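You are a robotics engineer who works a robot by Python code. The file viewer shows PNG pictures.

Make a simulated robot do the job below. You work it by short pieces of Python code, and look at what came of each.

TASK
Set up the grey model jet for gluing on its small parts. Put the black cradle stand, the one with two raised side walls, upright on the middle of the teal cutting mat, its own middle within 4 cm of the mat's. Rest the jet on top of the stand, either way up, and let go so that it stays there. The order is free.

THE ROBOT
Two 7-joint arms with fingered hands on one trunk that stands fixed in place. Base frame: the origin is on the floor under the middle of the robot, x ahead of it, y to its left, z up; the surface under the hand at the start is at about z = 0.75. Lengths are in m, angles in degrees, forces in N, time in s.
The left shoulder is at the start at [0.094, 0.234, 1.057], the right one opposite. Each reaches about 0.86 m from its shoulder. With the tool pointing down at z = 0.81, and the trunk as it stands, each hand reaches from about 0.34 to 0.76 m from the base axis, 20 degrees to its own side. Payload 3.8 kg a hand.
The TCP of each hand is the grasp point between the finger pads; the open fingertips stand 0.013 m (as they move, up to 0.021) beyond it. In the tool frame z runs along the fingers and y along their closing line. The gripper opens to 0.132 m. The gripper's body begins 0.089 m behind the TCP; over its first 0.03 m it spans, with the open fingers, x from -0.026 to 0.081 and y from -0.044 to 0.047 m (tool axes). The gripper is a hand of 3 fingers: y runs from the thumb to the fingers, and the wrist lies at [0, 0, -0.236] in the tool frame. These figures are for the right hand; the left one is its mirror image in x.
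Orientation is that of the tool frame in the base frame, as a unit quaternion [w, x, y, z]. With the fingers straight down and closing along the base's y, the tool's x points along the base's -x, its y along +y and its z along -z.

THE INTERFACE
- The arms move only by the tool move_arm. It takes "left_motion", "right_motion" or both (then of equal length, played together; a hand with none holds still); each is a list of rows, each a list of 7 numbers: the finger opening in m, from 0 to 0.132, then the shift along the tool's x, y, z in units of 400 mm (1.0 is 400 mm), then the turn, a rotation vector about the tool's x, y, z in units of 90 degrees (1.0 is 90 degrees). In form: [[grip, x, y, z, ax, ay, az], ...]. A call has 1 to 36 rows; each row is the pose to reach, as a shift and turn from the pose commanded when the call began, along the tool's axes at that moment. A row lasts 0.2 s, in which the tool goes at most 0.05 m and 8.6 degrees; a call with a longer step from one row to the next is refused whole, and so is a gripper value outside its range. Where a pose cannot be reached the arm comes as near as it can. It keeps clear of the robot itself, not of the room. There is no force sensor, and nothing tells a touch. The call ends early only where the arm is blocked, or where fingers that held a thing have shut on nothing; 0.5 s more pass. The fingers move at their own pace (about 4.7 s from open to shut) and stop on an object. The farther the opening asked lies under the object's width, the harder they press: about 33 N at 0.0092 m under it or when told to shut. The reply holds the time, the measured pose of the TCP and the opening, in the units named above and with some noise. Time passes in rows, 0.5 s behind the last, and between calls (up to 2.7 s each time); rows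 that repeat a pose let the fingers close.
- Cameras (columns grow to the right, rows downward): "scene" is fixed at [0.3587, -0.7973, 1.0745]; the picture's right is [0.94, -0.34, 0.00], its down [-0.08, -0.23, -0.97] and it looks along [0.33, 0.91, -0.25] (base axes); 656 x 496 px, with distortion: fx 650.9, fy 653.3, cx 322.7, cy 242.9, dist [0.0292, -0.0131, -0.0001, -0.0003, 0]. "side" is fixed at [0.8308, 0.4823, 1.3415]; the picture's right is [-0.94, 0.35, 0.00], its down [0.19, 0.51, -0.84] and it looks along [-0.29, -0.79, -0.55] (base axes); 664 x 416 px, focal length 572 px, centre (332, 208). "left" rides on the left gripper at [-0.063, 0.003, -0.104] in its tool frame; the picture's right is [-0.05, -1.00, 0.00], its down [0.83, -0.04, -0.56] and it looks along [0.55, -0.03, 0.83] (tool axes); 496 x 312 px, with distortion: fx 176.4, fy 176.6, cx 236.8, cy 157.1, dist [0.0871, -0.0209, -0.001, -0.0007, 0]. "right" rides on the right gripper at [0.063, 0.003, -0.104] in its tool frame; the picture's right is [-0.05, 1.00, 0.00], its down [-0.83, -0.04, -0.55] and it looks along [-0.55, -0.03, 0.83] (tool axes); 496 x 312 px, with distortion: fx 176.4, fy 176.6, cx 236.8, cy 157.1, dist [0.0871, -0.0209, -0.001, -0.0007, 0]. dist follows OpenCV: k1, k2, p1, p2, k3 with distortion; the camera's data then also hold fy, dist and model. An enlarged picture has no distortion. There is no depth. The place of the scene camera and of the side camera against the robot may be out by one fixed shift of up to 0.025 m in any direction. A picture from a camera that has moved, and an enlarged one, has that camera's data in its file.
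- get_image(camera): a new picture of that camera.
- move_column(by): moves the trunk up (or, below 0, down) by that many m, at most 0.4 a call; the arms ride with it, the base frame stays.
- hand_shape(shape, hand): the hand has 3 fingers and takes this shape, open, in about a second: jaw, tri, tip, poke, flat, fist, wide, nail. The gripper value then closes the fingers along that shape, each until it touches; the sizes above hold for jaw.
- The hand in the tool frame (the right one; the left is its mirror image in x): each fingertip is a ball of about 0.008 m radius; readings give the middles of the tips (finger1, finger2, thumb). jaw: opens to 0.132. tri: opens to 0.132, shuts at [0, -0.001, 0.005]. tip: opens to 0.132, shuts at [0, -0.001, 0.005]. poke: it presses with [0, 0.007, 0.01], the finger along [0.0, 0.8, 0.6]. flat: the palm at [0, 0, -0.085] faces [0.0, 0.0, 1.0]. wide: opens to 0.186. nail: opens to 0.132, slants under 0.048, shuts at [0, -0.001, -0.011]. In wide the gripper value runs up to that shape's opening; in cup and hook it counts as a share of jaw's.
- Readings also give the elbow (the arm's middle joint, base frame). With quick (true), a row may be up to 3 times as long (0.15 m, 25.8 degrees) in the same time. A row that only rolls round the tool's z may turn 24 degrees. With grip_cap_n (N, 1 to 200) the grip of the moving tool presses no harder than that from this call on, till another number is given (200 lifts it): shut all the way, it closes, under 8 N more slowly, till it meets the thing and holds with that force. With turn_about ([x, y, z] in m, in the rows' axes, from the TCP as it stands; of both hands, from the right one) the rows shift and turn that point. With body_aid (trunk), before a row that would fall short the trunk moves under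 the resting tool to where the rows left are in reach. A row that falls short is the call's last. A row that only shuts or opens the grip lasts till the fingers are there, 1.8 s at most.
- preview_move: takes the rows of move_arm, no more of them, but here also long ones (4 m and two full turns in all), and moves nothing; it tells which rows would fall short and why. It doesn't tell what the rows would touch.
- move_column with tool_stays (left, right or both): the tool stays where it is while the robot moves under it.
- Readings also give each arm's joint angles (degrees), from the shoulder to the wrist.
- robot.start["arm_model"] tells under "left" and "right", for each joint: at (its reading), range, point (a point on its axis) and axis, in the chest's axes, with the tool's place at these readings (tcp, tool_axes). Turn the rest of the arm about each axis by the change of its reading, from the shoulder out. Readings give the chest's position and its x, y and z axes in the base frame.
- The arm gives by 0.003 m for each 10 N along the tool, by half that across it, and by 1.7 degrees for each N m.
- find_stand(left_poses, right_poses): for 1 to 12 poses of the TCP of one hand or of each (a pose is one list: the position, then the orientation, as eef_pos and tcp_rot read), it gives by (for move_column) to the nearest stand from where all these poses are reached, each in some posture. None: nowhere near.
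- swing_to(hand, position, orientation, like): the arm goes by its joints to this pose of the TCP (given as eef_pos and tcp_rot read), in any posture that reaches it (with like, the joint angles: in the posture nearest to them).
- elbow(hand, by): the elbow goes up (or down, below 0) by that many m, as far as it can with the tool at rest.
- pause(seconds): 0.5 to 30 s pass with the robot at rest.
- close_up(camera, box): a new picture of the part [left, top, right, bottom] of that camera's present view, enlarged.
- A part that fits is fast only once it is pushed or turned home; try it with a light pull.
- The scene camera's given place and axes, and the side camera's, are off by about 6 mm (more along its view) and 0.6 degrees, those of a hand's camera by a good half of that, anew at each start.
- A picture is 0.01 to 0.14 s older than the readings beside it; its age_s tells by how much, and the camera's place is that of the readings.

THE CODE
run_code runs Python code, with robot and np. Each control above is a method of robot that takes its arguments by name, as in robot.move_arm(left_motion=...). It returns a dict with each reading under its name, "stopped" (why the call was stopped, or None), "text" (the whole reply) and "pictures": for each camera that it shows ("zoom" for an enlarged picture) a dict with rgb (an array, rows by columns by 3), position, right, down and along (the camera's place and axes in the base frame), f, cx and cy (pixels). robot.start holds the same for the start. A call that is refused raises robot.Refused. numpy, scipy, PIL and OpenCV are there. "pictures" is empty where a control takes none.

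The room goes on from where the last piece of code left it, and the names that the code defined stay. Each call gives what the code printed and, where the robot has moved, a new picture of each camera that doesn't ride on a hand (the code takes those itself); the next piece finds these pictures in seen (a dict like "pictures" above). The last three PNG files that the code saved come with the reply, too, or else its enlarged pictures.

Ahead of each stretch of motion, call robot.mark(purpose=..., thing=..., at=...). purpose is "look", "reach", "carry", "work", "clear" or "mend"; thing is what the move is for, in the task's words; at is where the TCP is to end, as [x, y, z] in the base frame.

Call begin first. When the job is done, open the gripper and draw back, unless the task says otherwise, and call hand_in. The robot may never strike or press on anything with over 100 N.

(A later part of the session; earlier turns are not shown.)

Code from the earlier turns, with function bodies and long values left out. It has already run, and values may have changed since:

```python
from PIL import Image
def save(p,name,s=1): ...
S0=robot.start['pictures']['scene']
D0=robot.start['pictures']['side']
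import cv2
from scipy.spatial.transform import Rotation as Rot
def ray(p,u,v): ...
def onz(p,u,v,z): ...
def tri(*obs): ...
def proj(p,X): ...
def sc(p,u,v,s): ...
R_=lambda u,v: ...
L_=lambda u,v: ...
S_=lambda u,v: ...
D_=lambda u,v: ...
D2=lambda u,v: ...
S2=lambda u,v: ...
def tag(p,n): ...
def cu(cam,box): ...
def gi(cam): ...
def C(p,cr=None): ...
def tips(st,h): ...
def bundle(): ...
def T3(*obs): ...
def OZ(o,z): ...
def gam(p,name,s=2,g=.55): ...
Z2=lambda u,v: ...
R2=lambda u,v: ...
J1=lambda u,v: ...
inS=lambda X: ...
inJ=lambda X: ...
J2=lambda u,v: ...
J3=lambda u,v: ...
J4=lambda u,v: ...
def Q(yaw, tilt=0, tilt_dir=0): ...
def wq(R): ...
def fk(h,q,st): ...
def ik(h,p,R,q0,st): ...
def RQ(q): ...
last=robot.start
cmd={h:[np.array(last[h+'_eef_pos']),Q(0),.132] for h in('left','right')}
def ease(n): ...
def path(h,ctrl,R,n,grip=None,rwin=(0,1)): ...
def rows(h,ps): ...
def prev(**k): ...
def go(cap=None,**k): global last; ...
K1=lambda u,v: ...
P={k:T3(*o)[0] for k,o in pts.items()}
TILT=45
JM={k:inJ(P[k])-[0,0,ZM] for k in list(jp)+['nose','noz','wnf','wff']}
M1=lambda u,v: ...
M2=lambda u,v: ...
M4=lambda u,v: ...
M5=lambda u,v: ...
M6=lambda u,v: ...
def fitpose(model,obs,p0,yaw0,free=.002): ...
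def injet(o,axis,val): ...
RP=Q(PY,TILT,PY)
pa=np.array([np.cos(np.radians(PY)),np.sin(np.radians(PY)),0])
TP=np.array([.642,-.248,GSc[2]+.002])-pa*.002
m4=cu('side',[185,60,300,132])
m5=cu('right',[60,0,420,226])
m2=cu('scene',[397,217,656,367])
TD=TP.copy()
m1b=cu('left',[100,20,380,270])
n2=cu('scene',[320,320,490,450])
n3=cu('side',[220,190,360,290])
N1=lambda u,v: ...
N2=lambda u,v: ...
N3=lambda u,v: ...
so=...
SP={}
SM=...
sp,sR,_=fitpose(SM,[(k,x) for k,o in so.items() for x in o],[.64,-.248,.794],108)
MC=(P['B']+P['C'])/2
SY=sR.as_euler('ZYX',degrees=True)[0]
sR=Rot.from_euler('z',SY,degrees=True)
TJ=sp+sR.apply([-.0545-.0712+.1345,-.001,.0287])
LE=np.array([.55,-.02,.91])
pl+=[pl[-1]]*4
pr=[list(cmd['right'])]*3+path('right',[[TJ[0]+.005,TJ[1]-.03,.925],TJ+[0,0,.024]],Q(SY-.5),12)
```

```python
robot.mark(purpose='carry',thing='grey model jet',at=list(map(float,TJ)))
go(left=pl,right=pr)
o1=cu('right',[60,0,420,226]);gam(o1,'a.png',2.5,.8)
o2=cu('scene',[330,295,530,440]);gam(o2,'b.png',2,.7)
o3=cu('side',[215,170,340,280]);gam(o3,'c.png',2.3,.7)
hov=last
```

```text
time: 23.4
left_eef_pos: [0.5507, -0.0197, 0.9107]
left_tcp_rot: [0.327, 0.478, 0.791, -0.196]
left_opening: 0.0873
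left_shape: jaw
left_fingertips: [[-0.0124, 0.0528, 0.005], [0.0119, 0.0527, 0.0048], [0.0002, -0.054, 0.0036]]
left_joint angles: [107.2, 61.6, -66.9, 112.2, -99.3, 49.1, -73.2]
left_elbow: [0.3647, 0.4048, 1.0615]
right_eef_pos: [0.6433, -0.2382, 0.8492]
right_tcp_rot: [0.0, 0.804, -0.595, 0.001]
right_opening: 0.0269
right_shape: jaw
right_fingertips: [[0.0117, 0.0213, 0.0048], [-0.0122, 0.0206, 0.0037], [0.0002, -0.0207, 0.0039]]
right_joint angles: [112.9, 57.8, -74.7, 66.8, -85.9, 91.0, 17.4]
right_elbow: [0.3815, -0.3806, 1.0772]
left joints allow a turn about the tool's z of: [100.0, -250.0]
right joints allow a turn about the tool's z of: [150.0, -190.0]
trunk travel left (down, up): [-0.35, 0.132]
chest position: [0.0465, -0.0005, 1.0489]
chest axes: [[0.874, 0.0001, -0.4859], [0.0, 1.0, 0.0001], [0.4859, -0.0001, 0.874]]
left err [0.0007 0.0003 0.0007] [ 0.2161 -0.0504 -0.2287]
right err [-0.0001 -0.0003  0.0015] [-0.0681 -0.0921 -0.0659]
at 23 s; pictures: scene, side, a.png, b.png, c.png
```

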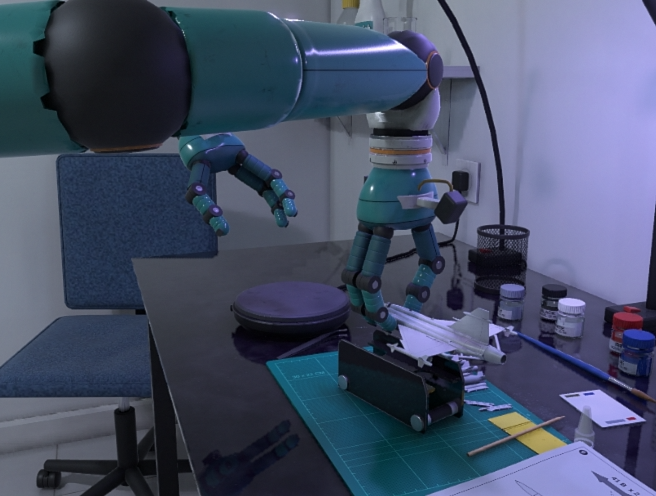

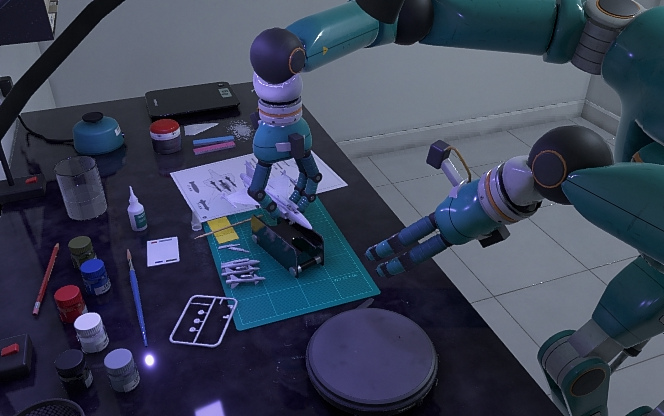

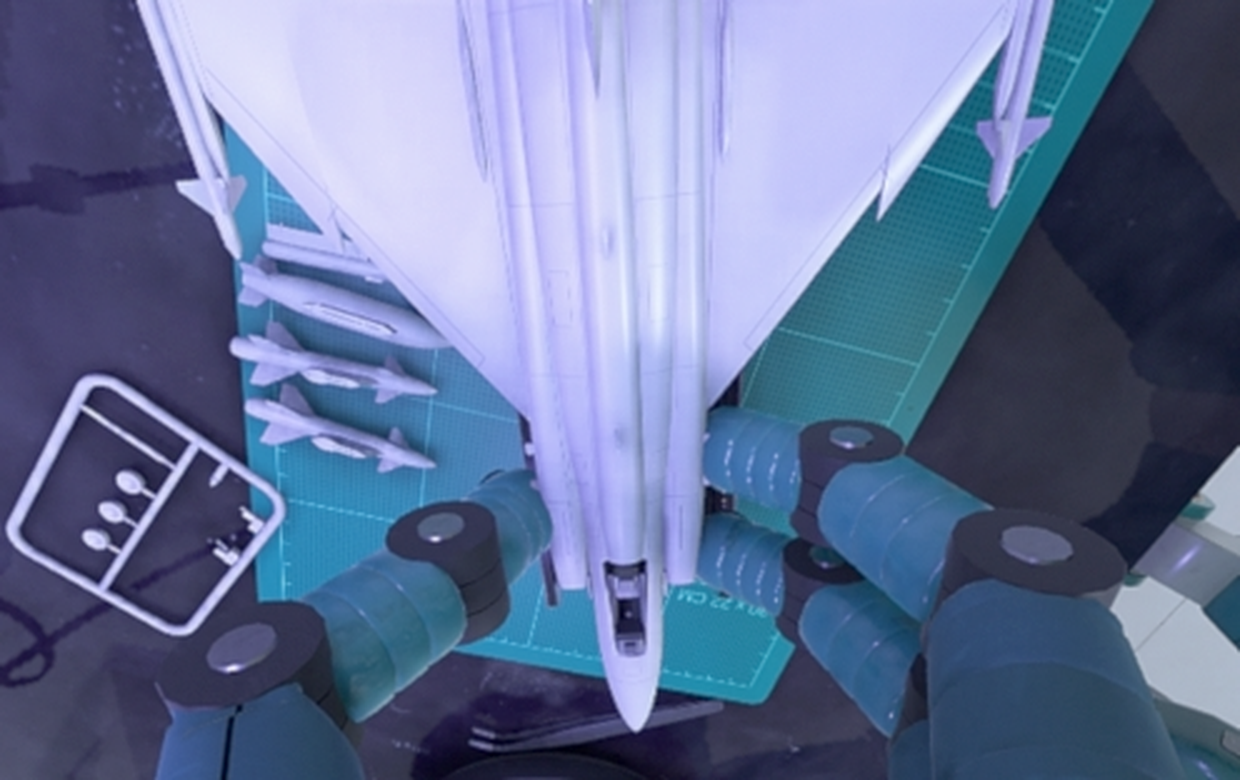

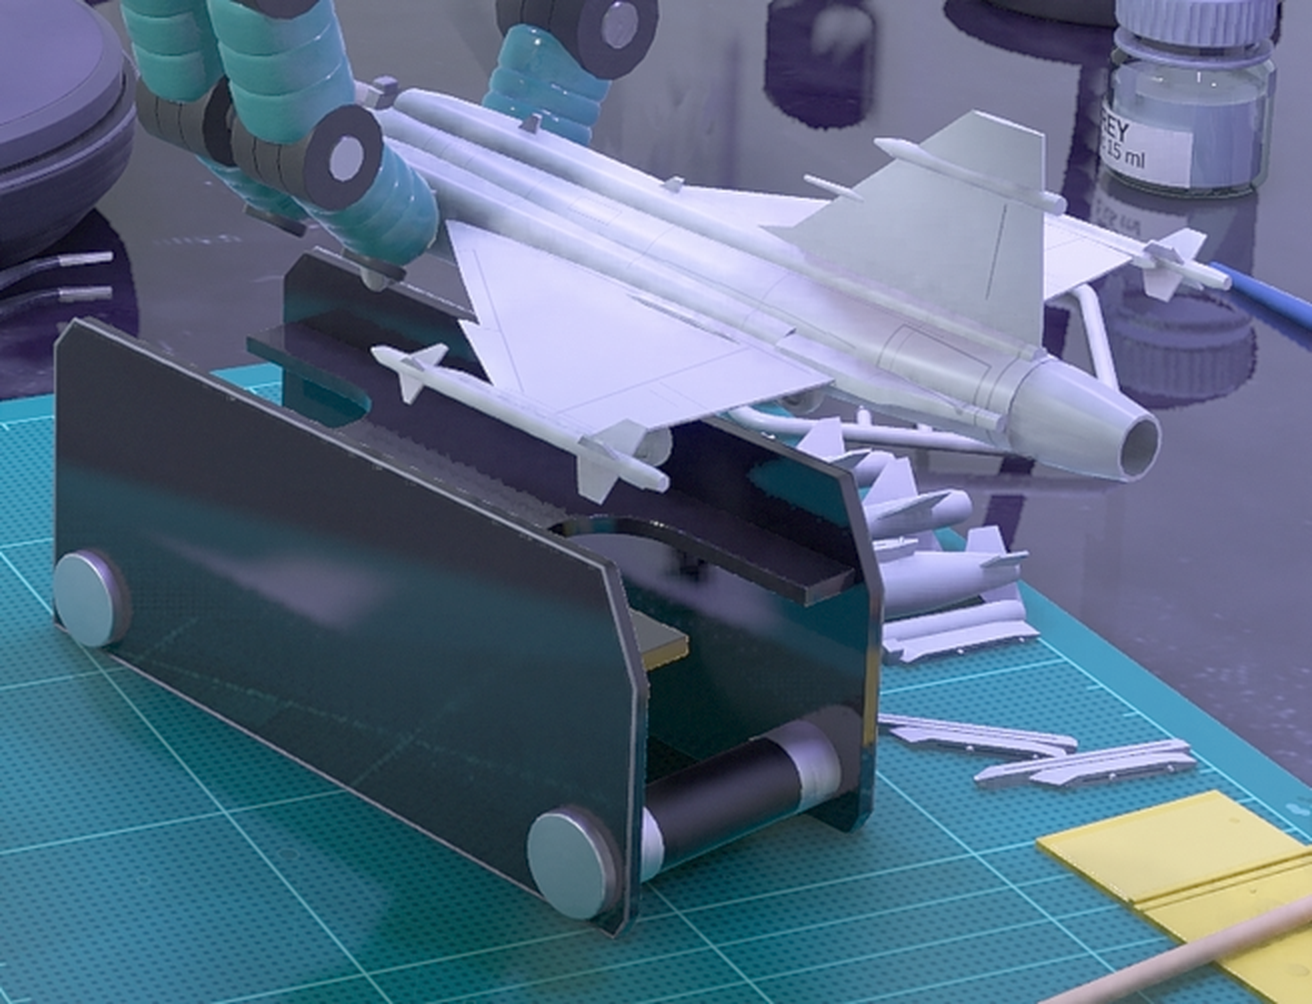

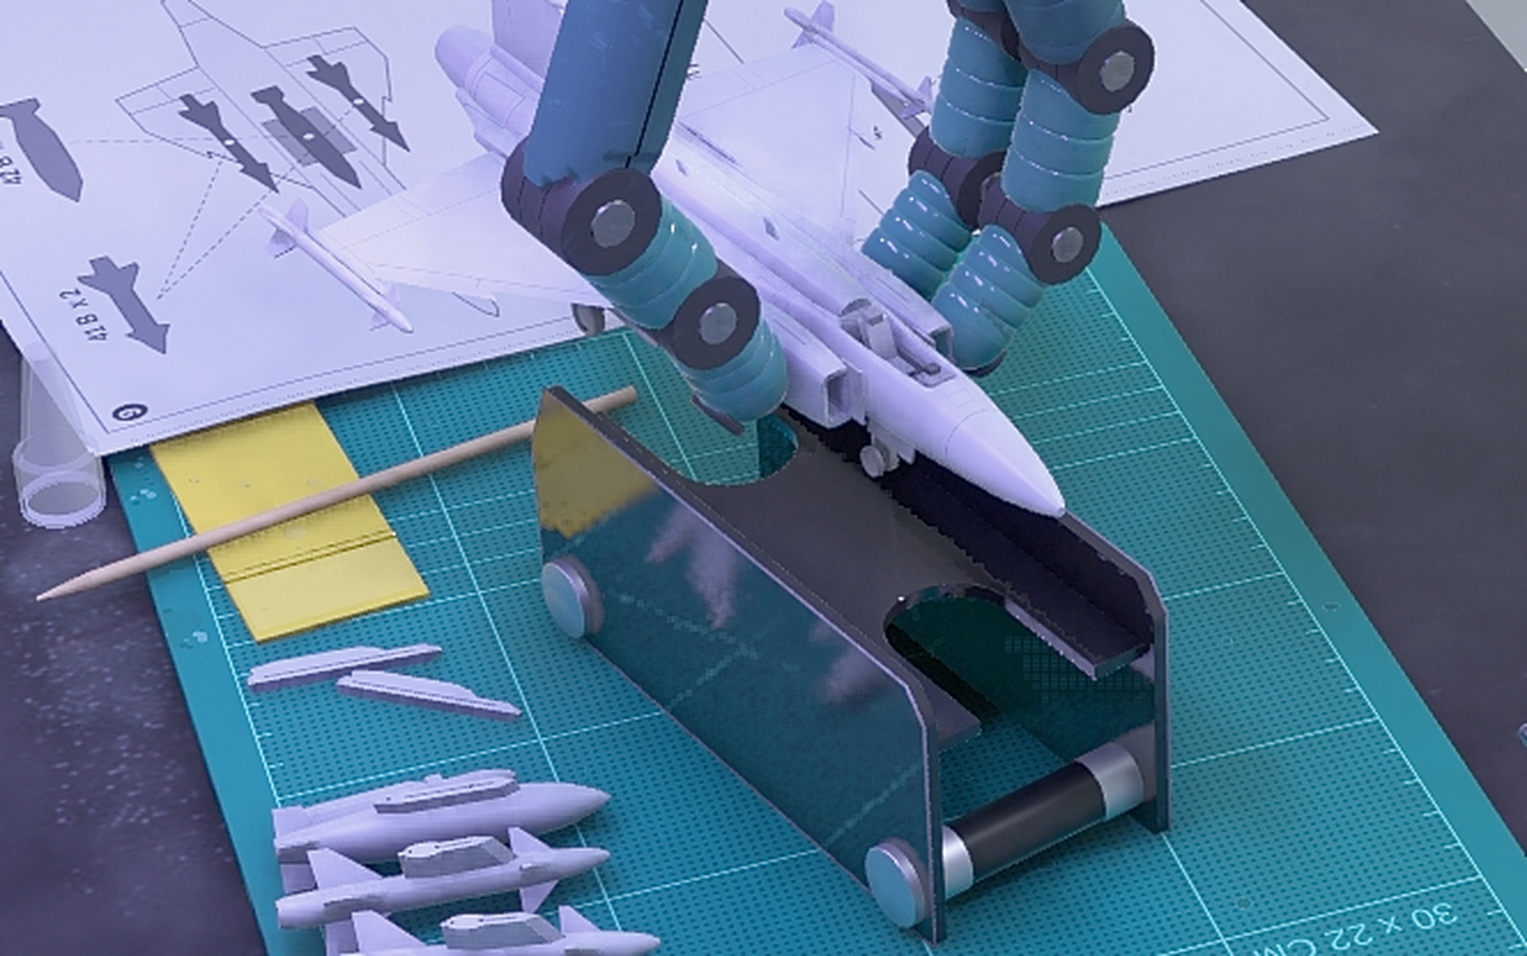

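```python
O2=lambda u,v:sc(o2,u,v,2);O3=lambda u,v:sc(o3,u,v,2.3)
SM.update({'wFR':[.0595,-.0272,.0138],'wFL':[.0595,.0272,.0138],'wRR':[-.0595,-.0272,.0138],'wRL':[-.0595,.0272,.0138]})
sobs=[('dRR',O2(806,590)),('dRL',O2(688,636)),('dFR',O2(247,336)),('wRR',O2(853,472)),('wRL',O2(603,566)),('wFL',O2(74,319)),('wFR',O2(315,247)),
('dFR',O3(980,721)),('dFL',O3(1095,667)),('wRR',O3(546,387)),('wFR',O3(907,686)),('wFL',O3(1152,574)),('dRL',N3(512,183)),('wRL',N3(576,114))]
sp,sR,_=fitpose(SM,sobs,[.64,-.248,.794],108)
JM['nw']=np.array([.1437,0,.0032])
jobs=[('noz',O2(1140,446)),('rootL',O2(446,219)),('toothL',O2(458,320)),('wnf',O2(371,349)),('mrL',O2(664,484)),('mrR',O2(1227,283)),('teL',O2(833,382)),('fintop',O2(1043,133)),
('nose',O3(1063,513)),('wff',O3(413,332)),('mrR',O3(261,209)),('mrL',O3(787,10)),('nw',O3(879,459))]
jp_,jR,offs=fitpose(JM,jobs,[.68,-.36,.82],108)
WH={'nose':[.1437,0,0],'L':[.0712,.0164,0],'R':[.0712,-.0164,0]}
for k,w in WH.items(): print(k,sR.inv().apply(jp_+jR.apply(w)-sp))
print((sR.inv()*jR).as_euler('ZYX',degrees=True))
print('tcp in jet',jR.inv().apply(np.array(hov['right_eef_pos'])-jp_))
print('nail',injet(O3(741,436),0,.137),injet(O2(398,282),0,.117))
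print('slot ends',[sR.inv().apply(OZ(O3(*p),sp[2])-sp) for p in [(901,598),(915,590),(770,476),(785,466)]])
o4=cu('left',[170,20,330,120]);gam(o4,'a.png',2.5,.7)
```

```text
pose [  0.6438  -0.2472   0.7918 107.7975   0.0167  -0.3315] cam offs {'scene': array([-0.0001, -0.004 ]), 'side': array([-0.0002, -0.0015])} rms mm 0.4606747481225511
pose [  0.6849  -0.3659   0.8187 107.9754  -0.6517   0.324 ] cam offs {'scene': array([-0.0002, -0.0002]), 'side': array([-0.0002,  0.0009])} rms mm 0.23189410386683726
nose [ 0.0181 -0.0026  0.0285]
L [-0.0544  0.0136  0.0278]
R [-0.0543 -0.0192  0.0274]
[ 0.1741 -0.6695  0.6555]
tcp in jet [0.1346 0.0003 0.029 ]
nail [ 0.137  -0.0243  0.0151] [0.117  0.0225 0.0153]
slot ends [array([ 0.0205, -0.0011, -0.    ]), array([0.0201, 0.0023, 0.    ]), array([-0.0269,  0.0018,  0.    ]), array([-0.0279,  0.0059,  0.    ])]
at 23 s; pictures: a.png
```

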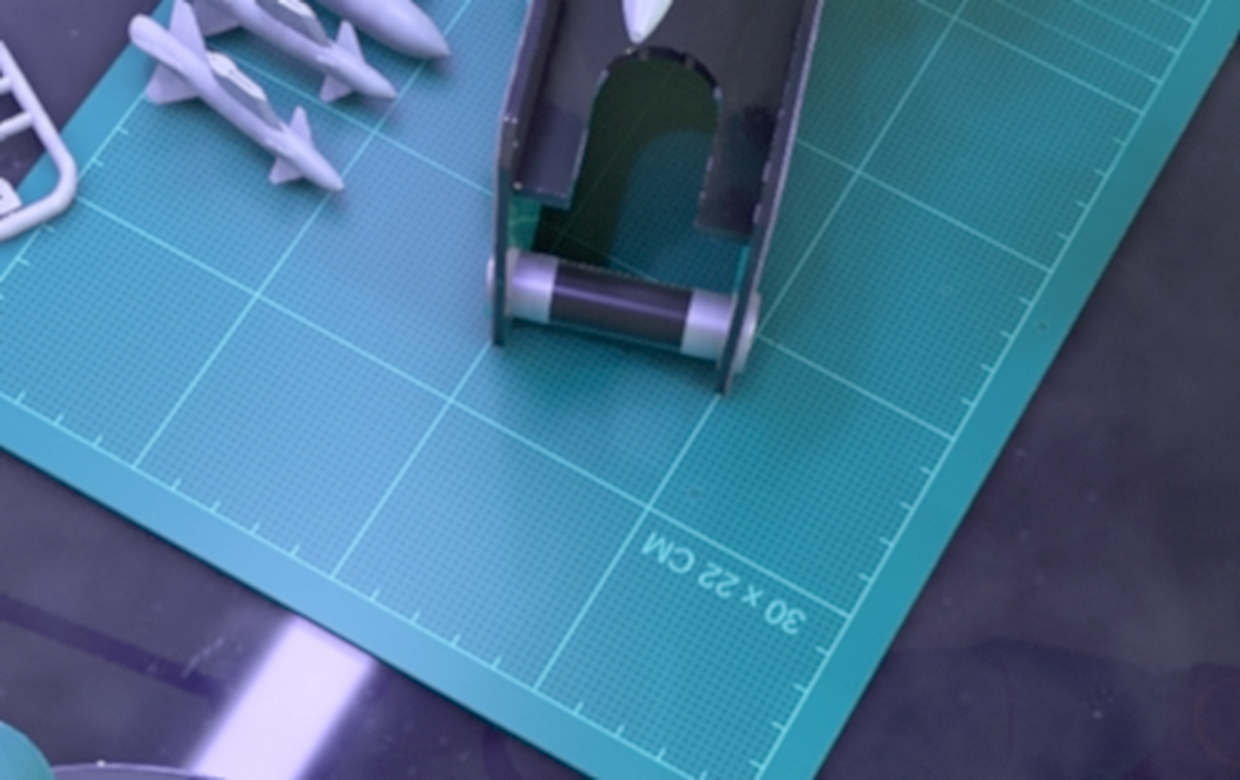

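```python
sp,sR,_=fitpose(SM,sobs,[.64,-.248,.794],108,free=1e-6)
jp_,jR,offs=fitpose(JM,jobs,[.68,-.36,.82],108,free=1e-6)
for k,w in WH.items(): print(k,sR.inv().apply(jp_+jR.apply(w)-sp))
print((sR.inv()*jR).as_euler('ZYX',degrees=True))
print('tcp in jet',jR.inv().apply(np.array(hov['right_eef_pos'])-jp_))
print('nail',injet(O3(741,436),0,.137),injet(O2(398,282),0,.117))
print('slot ends',[sR.inv().apply(OZ(O3(*p),sp[2])-sp) for p in [(901,598),(915,590),(770,476),(785,466)]])
for k in SM:
    o=[x for n,x in sobs if n==k]
    if len(o)>1: print(k,sR.inv().apply(T3(*o)[0]-sp),T3(*o)[1])
```

```text
pose [  0.6445  -0.2452   0.7952 107.7937  -0.0568  -0.3993] cam offs {'scene': array([ 0., -0.]), 'side': array([0., 0.])} rms mm 0.4843308767775308
pose [  0.6854  -0.3647   0.8184 107.9669  -0.6724   0.3137] cam offs {'scene': array([ 0., -0.]), 'side': array([0., 0.])} rms mm 0.2404154360452372
nose [ 0.0174 -0.0022  0.0249]
L [-0.0551  0.014   0.0243]
R [-0.055  -0.0188  0.0239]
[ 0.1689 -0.6167  0.7132]
tcp in jet [0.1337 0.0012 0.0292]
nail [ 0.137  -0.0243  0.0151] [0.117  0.0227 0.0153]
slot ends [array([ 0.0226, -0.0023, -0.    ]), array([ 0.0222,  0.0011, -0.    ]), array([-0.0245,  0.0006,  0.    ]), array([-0.0254,  0.0046,  0.0001])]
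dRL [-0.0626  0.0126  0.0003] [0.0003, 0.0003]
dFR [ 0.0615 -0.0126  0.0002] [0.0, 0.0]
wRR [-0.0588 -0.0266  0.0136] [0.0002, 0.0002]
wRL [-0.0584  0.0262  0.0137] [0.0003, 0.0003]
wFR [ 0.0598 -0.0265  0.0135] [0.0, 0.0]
wFL [0.06   0.0266 0.0137] [0.0001, 0.0001]
at 23 s; pictures: none, as the robot has not moved
```

```python
sRz=Rot.from_euler('z',107.8,degrees=True)
TJ=cmd['right'][0]+sRz.apply([-.0008,.0023,-.0237])
RJ=Rot.from_rotvec(sRz.apply(np.radians([-.3,.5,0])))*cmd['right'][1]
robot.mark(purpose='carry',thing='grey model jet',at=list(map(float,TJ)))
go(right=path('right',[TJ+[0,0,.012],TJ],RJ,6))
o2=cu('scene',[330,295,530,440]);gam(o2,'b.png',2,.7)
o3=cu('side',[215,170,340,280]);gam(o3,'c.png',2.3,.8)
```

```text
time: 24.8
left_eef_pos: [0.5508, -0.0196, 0.9105]
left_tcp_rot: [0.327, 0.478, 0.791, -0.196]
left_opening: 0.0873
left_shape: jaw
left_fingertips: [[-0.0124, 0.0528, 0.005], [0.0119, 0.0527, 0.0048], [0.0002, -0.054, 0.0036]]
left_joint angles: [107.2, 61.7, -66.9, 112.2, -99.3, 49.1, -73.2]
left_elbow: [0.3647, 0.4048, 1.0615]
right_eef_pos: [0.642, -0.2397, 0.8243]
right_tcp_rot: [-0.001, 0.804, -0.595, 0.005]
right_opening: 0.0269
right_shape: jaw
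right_fingertips: [[0.0117, 0.0213, 0.0048], [-0.0122, 0.0206, 0.0037], [0.0002, -0.0207, 0.0039]]
right_joint angles: [110.6, 58.1, -75.1, 68.7, -87.1, 88.2, 18.4]
right_elbow: [0.3796, -0.3852, 1.0653]
right joints allow a turn about the tool's z of: [150.0, -190.0]
trunk travel left (down, up): [-0.35, 0.132]
chest position: [0.0465, -0.0005, 1.0489]
chest axes: [[0.874, 0.0, -0.4859], [0.0, 1.0, 0.0001], [0.4859, 0.0, 0.874]]
right err [ 0.0005 -0.0003  0.0003] [ 0.1362 -0.0905 -0.0651]
at 25 s; pictures: scene, side, b.png, c.png
```

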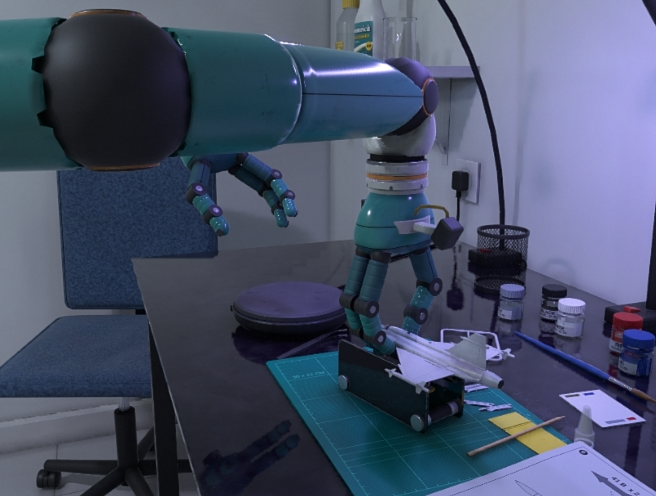

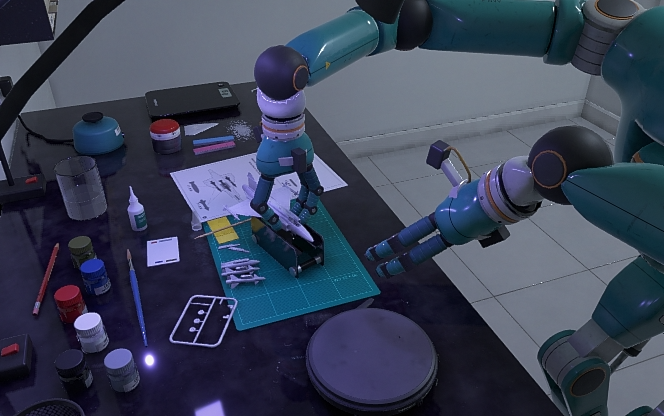

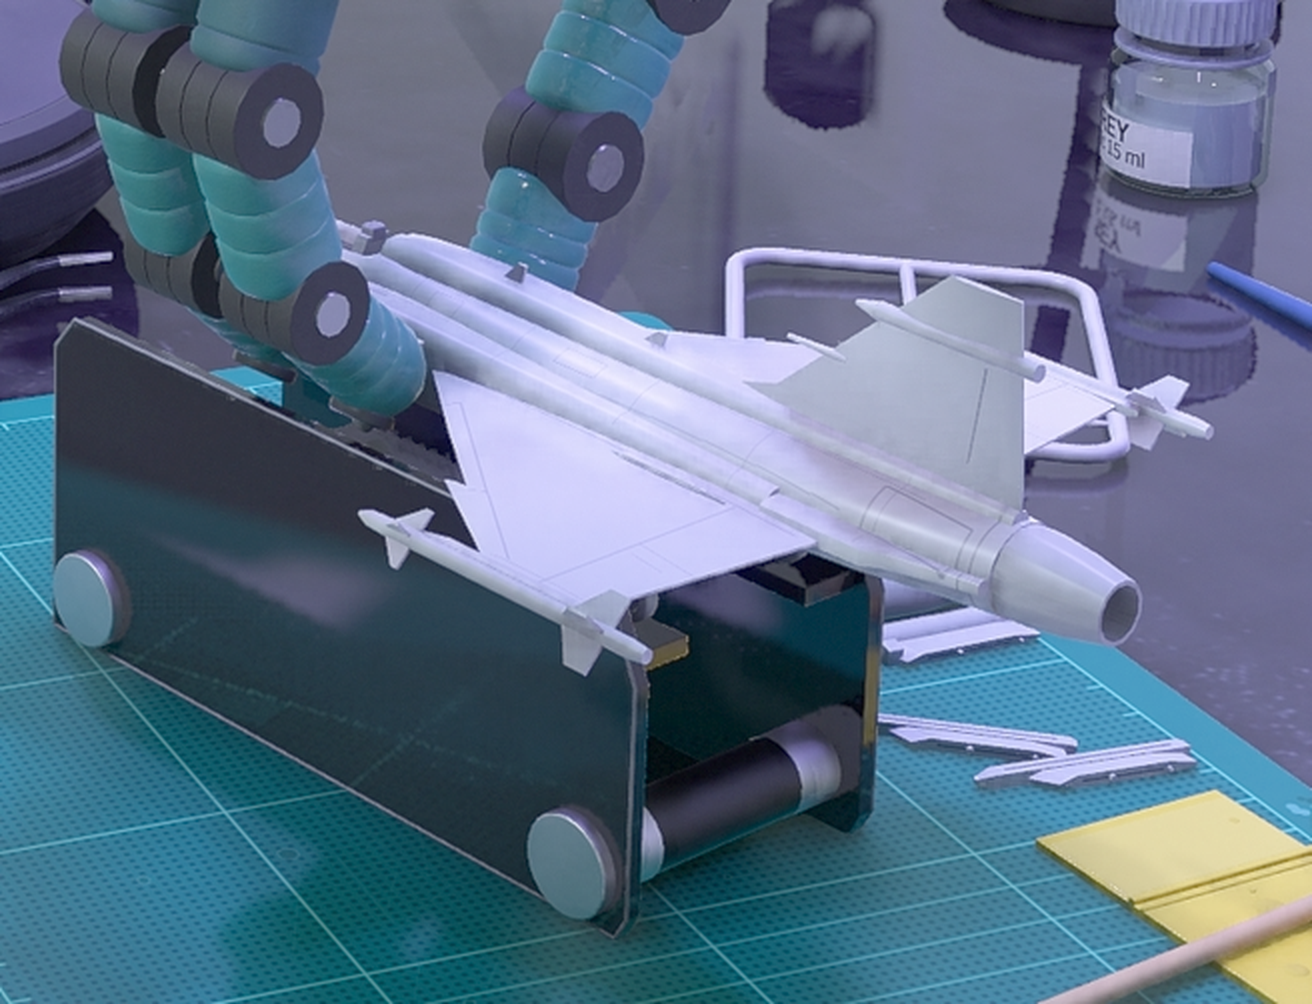

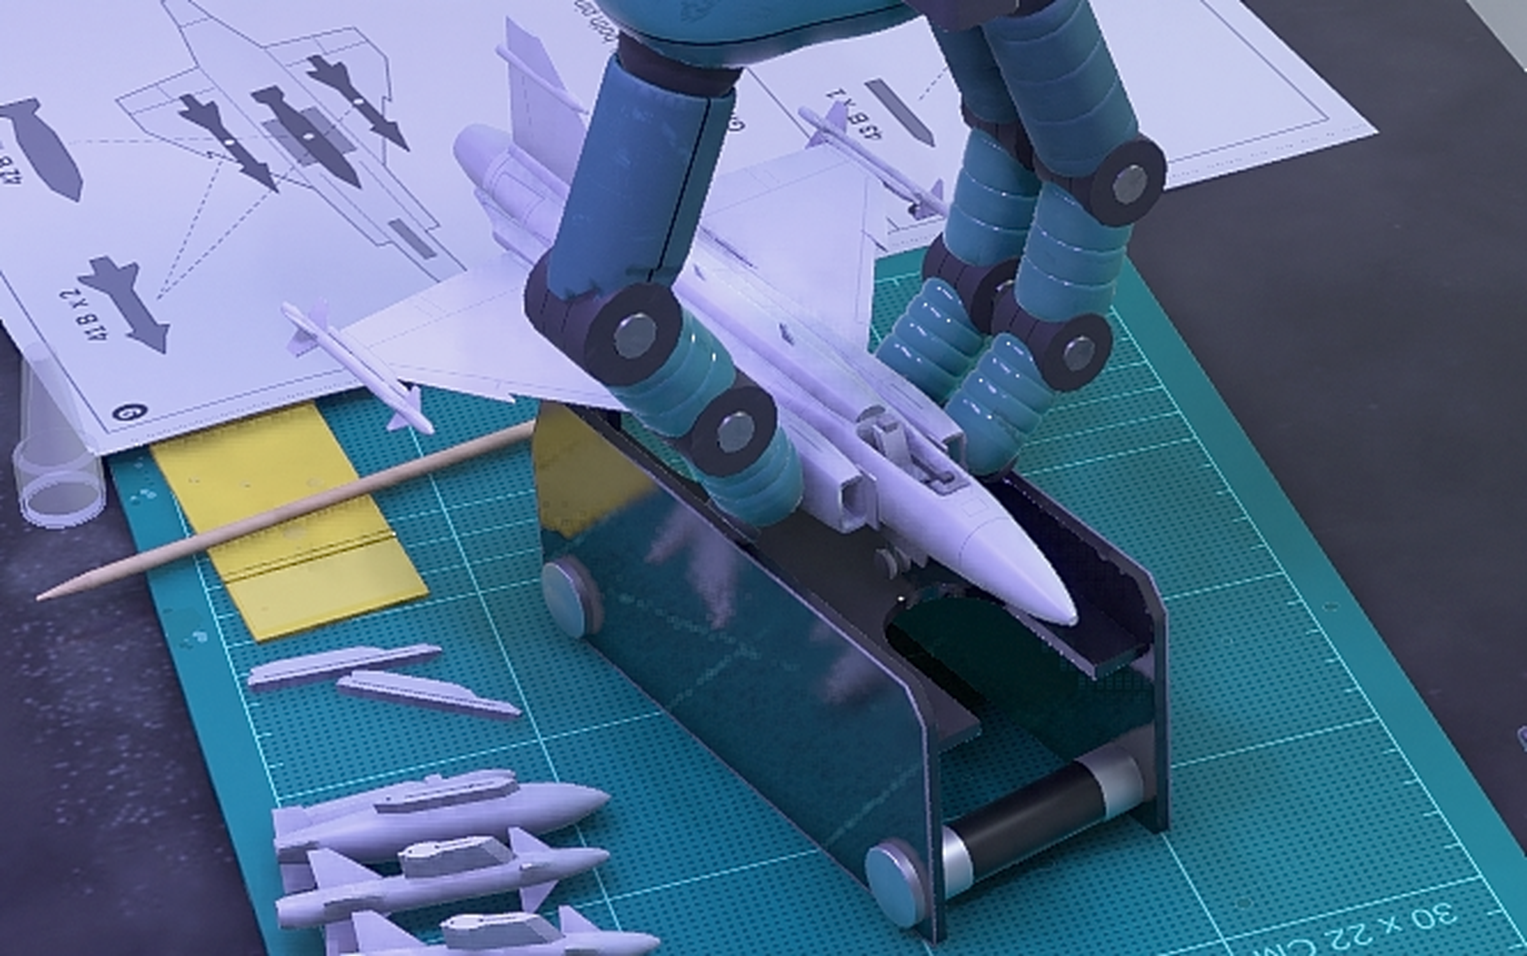

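```python
jobs=[('noz',O2(1121,611)),('rootL',O2(432,369)),('toothL',O2(445,480)),('wnf',O2(358,513)),('mrL',O2(648,656)),('mrR',O2(1209,432)),('teL',O2(816,542)),('fintop',O2(1022,302)),
('nose',O3(1076,622)),('wff',O3(432,433)),('mrR',O3(284,306)),('mrL',O3(802,108)),('nw',O3(893,561)),('fintop',O3(507,17)),('toothR',O3(516,402))]
jp_,jR,offs=fitpose(JM,jobs,[.68,-.36,.80],108,free=1e-6)
for k,w in WH.items(): print(k,sR.inv().apply(jp_+jR.apply(w)-sp))
print((sR.inv()*jR).as_euler('ZYX',degrees=True))
print(sR.inv().apply(tips(last,'right')-sp))
```

```text
pose [  0.6838  -0.3655   0.7954 107.9697  -0.4143  -0.1541] cam offs {'scene': array([ 0., -0.]), 'side': array([0., 0.])} rms mm 0.23662235129678177
nose [ 0.0172 -0.0002  0.0012]
L [-0.0553  0.016   0.0008]
R [-0.0552 -0.0168  0.0007]
[ 0.1735 -0.3587  0.2454]
[[-0.0054  0.0219  0.0244]
 [ 0.0185  0.0209  0.0253]
 [ 0.0055 -0.0202  0.0252]]
at 25 s; pictures: none, as the robot has not moved
```

```python
RE=np.array([.55,-.29,.97])
robot.mark(purpose='clear',thing='grey model jet',at=list(map(float,RE)))
pr=[[TJ,RJ,.052]]+path('right',[TJ+[0,0,.05],TJ+[0,0,.115],RE],Q(100),11,grip=.09,rwin=(.4,1))
go(right=pr)
o2=cu('scene',[330,295,530,440]);gam(o2,'b.png',2,.7)
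o3=cu('side',[215,170,340,280]);gam(o3,'c.png',2.3,.8)
o1=gi('right');gam(o1,'a.png',2.5,.8)
```

```text
time: 28.4
left_eef_pos: [0.5507, -0.0195, 0.9105]
left_tcp_rot: [0.327, 0.478, 0.791, -0.196]
left_opening: 0.0873
left_shape: jaw
left_fingertips: [[-0.0124, 0.0528, 0.005], [0.0119, 0.0527, 0.0048], [0.0002, -0.054, 0.0036]]
left_joint angles: [107.2, 61.7, -66.9, 112.2, -99.3, 49.1, -73.2]
left_elbow: [0.3647, 0.4048, 1.0615]
right_eef_pos: [0.5487, -0.2898, 0.9696]
right_tcp_rot: [-0.002, 0.767, -0.642, 0.002]
right_opening: 0.0861
right_shape: jaw
right_fingertips: [[0.0116, 0.0528, 0.0056], [-0.0121, 0.0541, 0.0046], [0.0002, -0.0541, 0.0048]]
right_joint angles: [119.0, 77.6, -68.0, 89.5, -77.5, 103.0, 31.2]
right_elbow: [0.3129, -0.4611, 1.13]
right joints allow a turn about the tool's z of: [140.0, -200.0]
trunk travel left (down, up): [-0.35, 0.132]
chest position: [0.0464, -0.0004, 1.0489]
chest axes: [[0.8741, 0.0, -0.4858], [0.0, 1.0, 0.0], [0.4858, 0.0, 0.8741]]
right err [-0.0013  0.0002 -0.0004] [ 0.0282 -0.3228  0.1395]
at 28 s; pictures: scene, side, b.png, c.png, a.png
```

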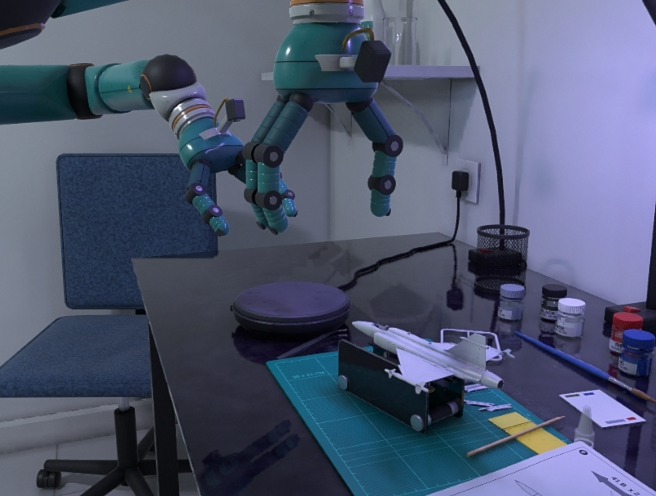

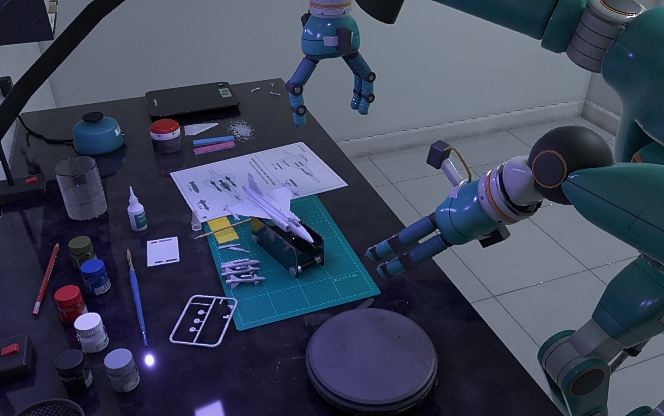

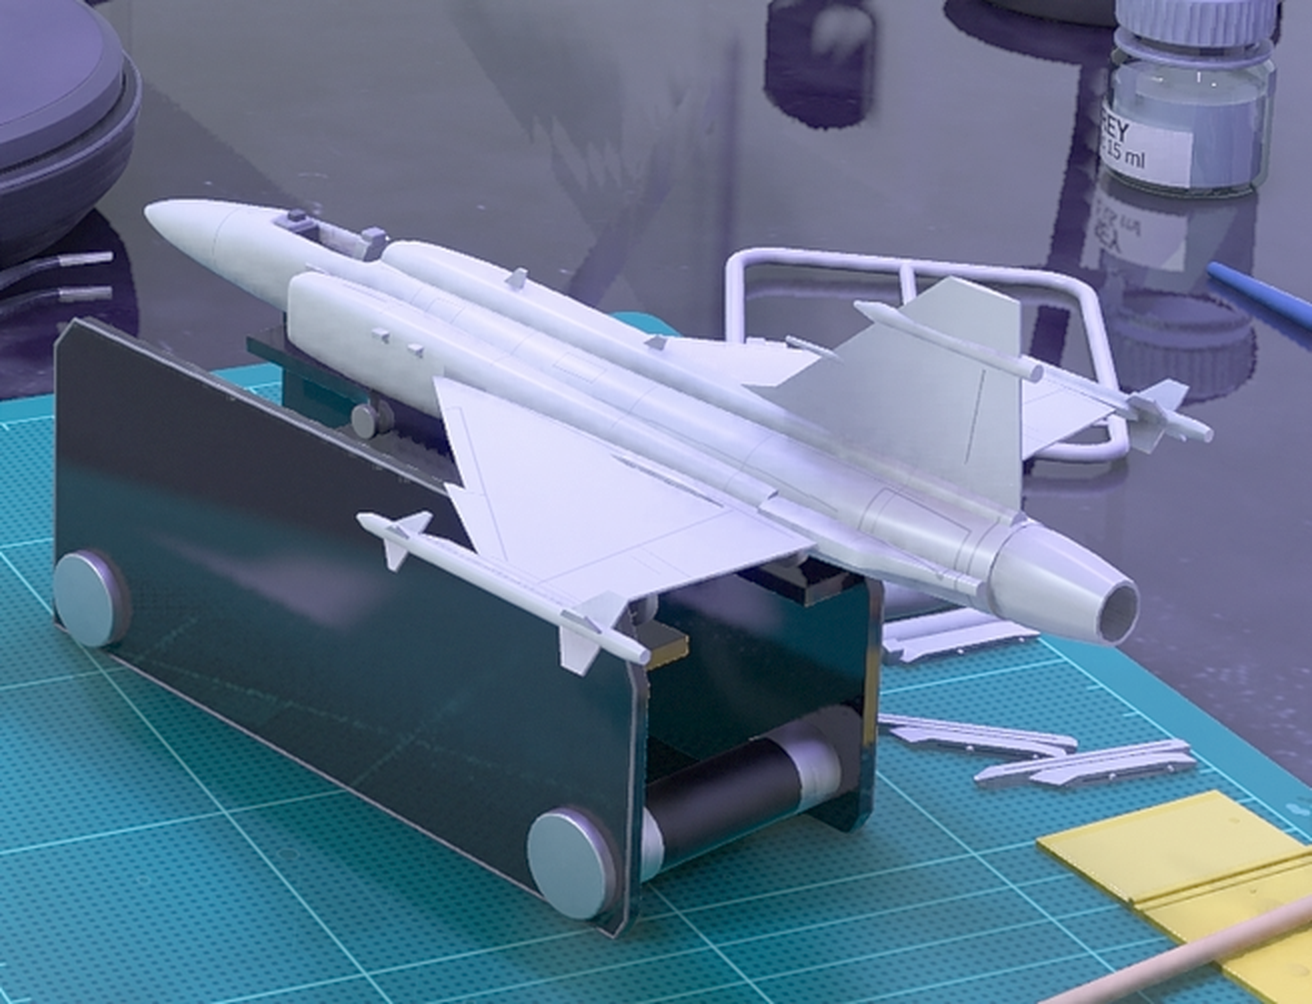

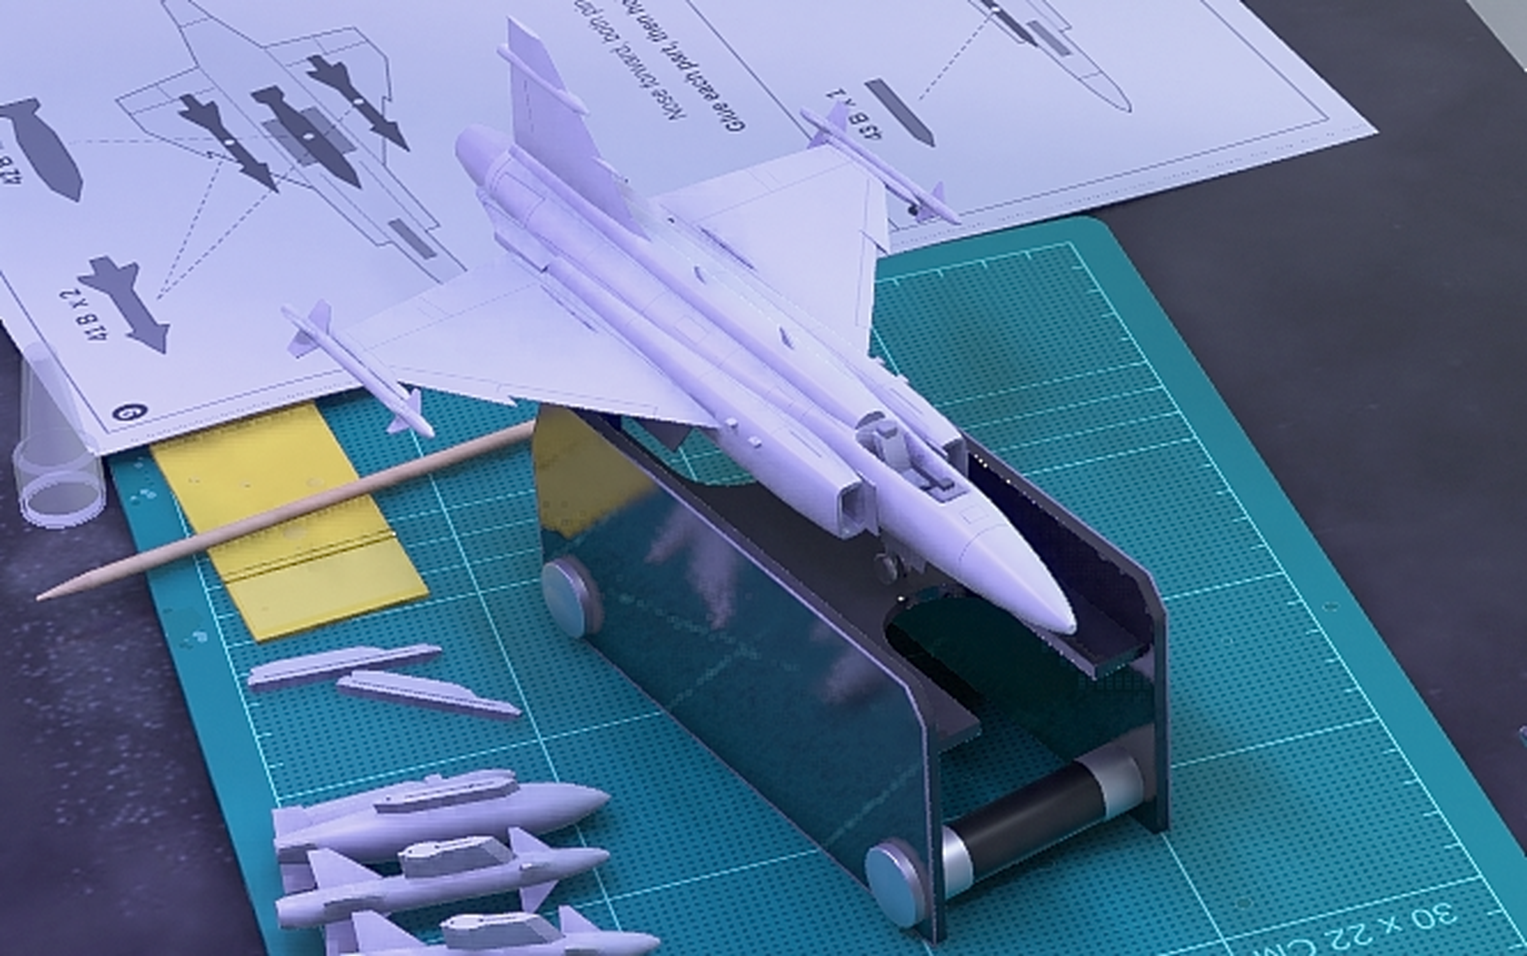

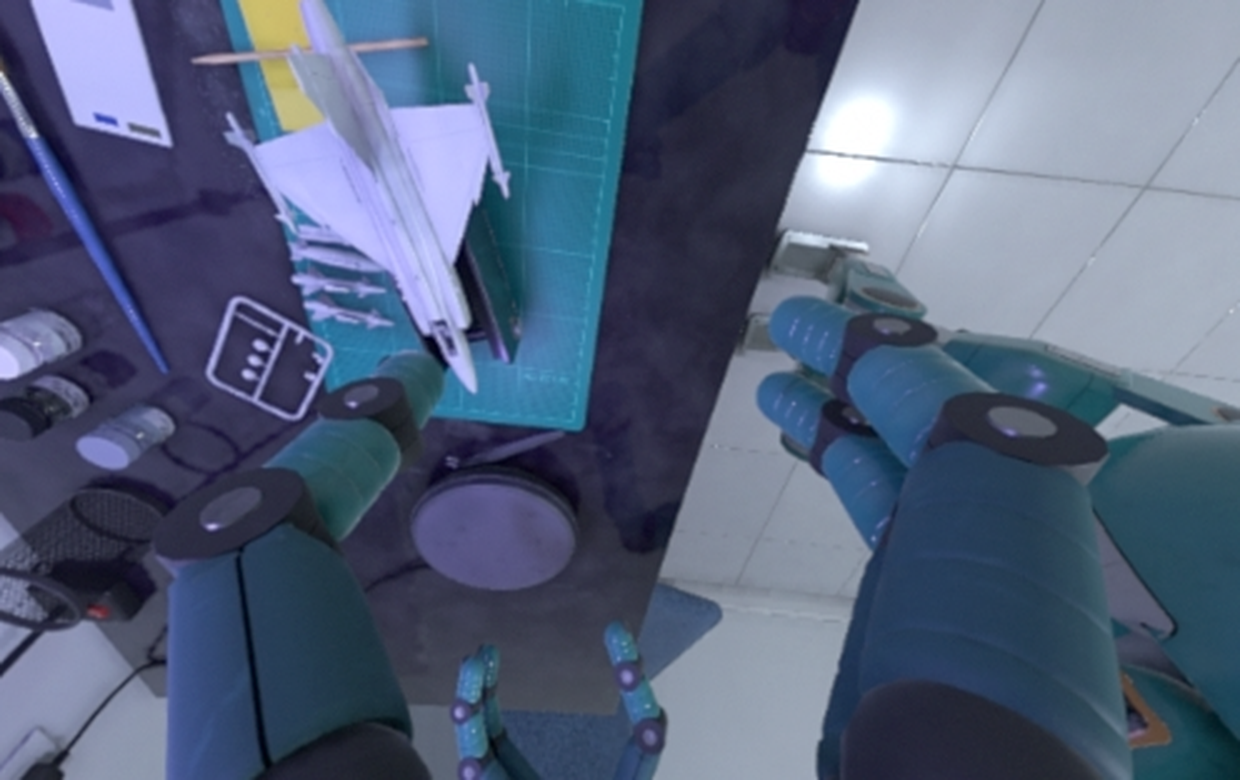

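```python
robot.pause(seconds=2)
o2b=cu('scene',[330,295,530,440])
g=lambda p:cv2.cvtColor(p['rgb'],cv2.COLOR_RGB2GRAY).astype(np.float32)
print('jet shift px',cv2.phaseCorrelate(g(o2)[130:330,200:600].copy(),g(o2b)[130:330,200:600].copy()))
print('stand from mat middle',np.linalg.norm((sp-MC)[:2]))
D1=gi('side');S1=gi('scene')
Image.fromarray(np.clip(cv2.absdiff(D1['rgb'],D0['rgb']).astype(int)*4,0,255).astype(np.uint8)).save('a.png')
Image.fromarray(np.clip(cv2.absdiff(S1['rgb'],S0['rgb']).astype(int)*4,0,255).astype(np.uint8)).save('b.png')
```

```text
jet shift px ((-0.007301999362425704, 0.008915967671839553), 0.9880119283676148)
stand from mat middle 0.009106020285439293
at 30 s; pictures: scene, side, a.png, b.png
```

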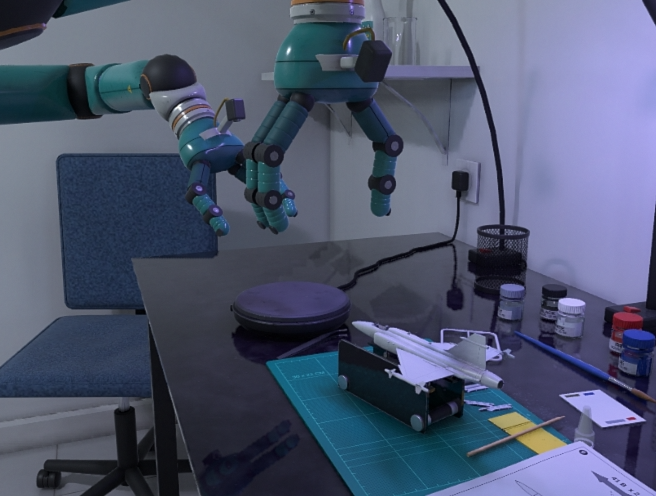

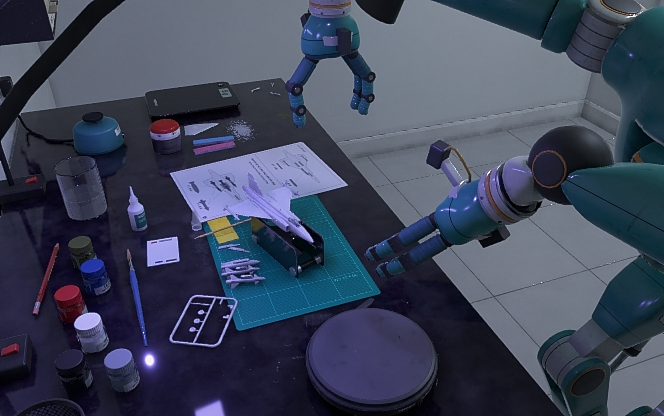

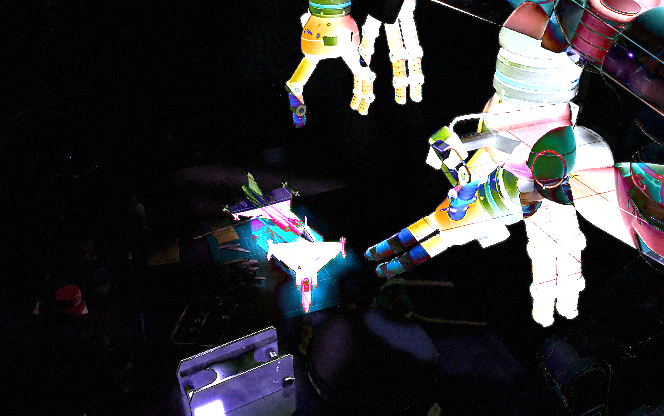

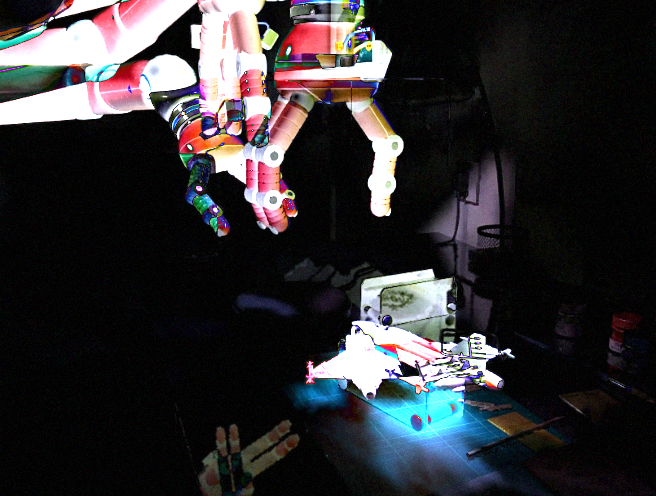

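Request:
hand_in()

```text
Handed in.
```

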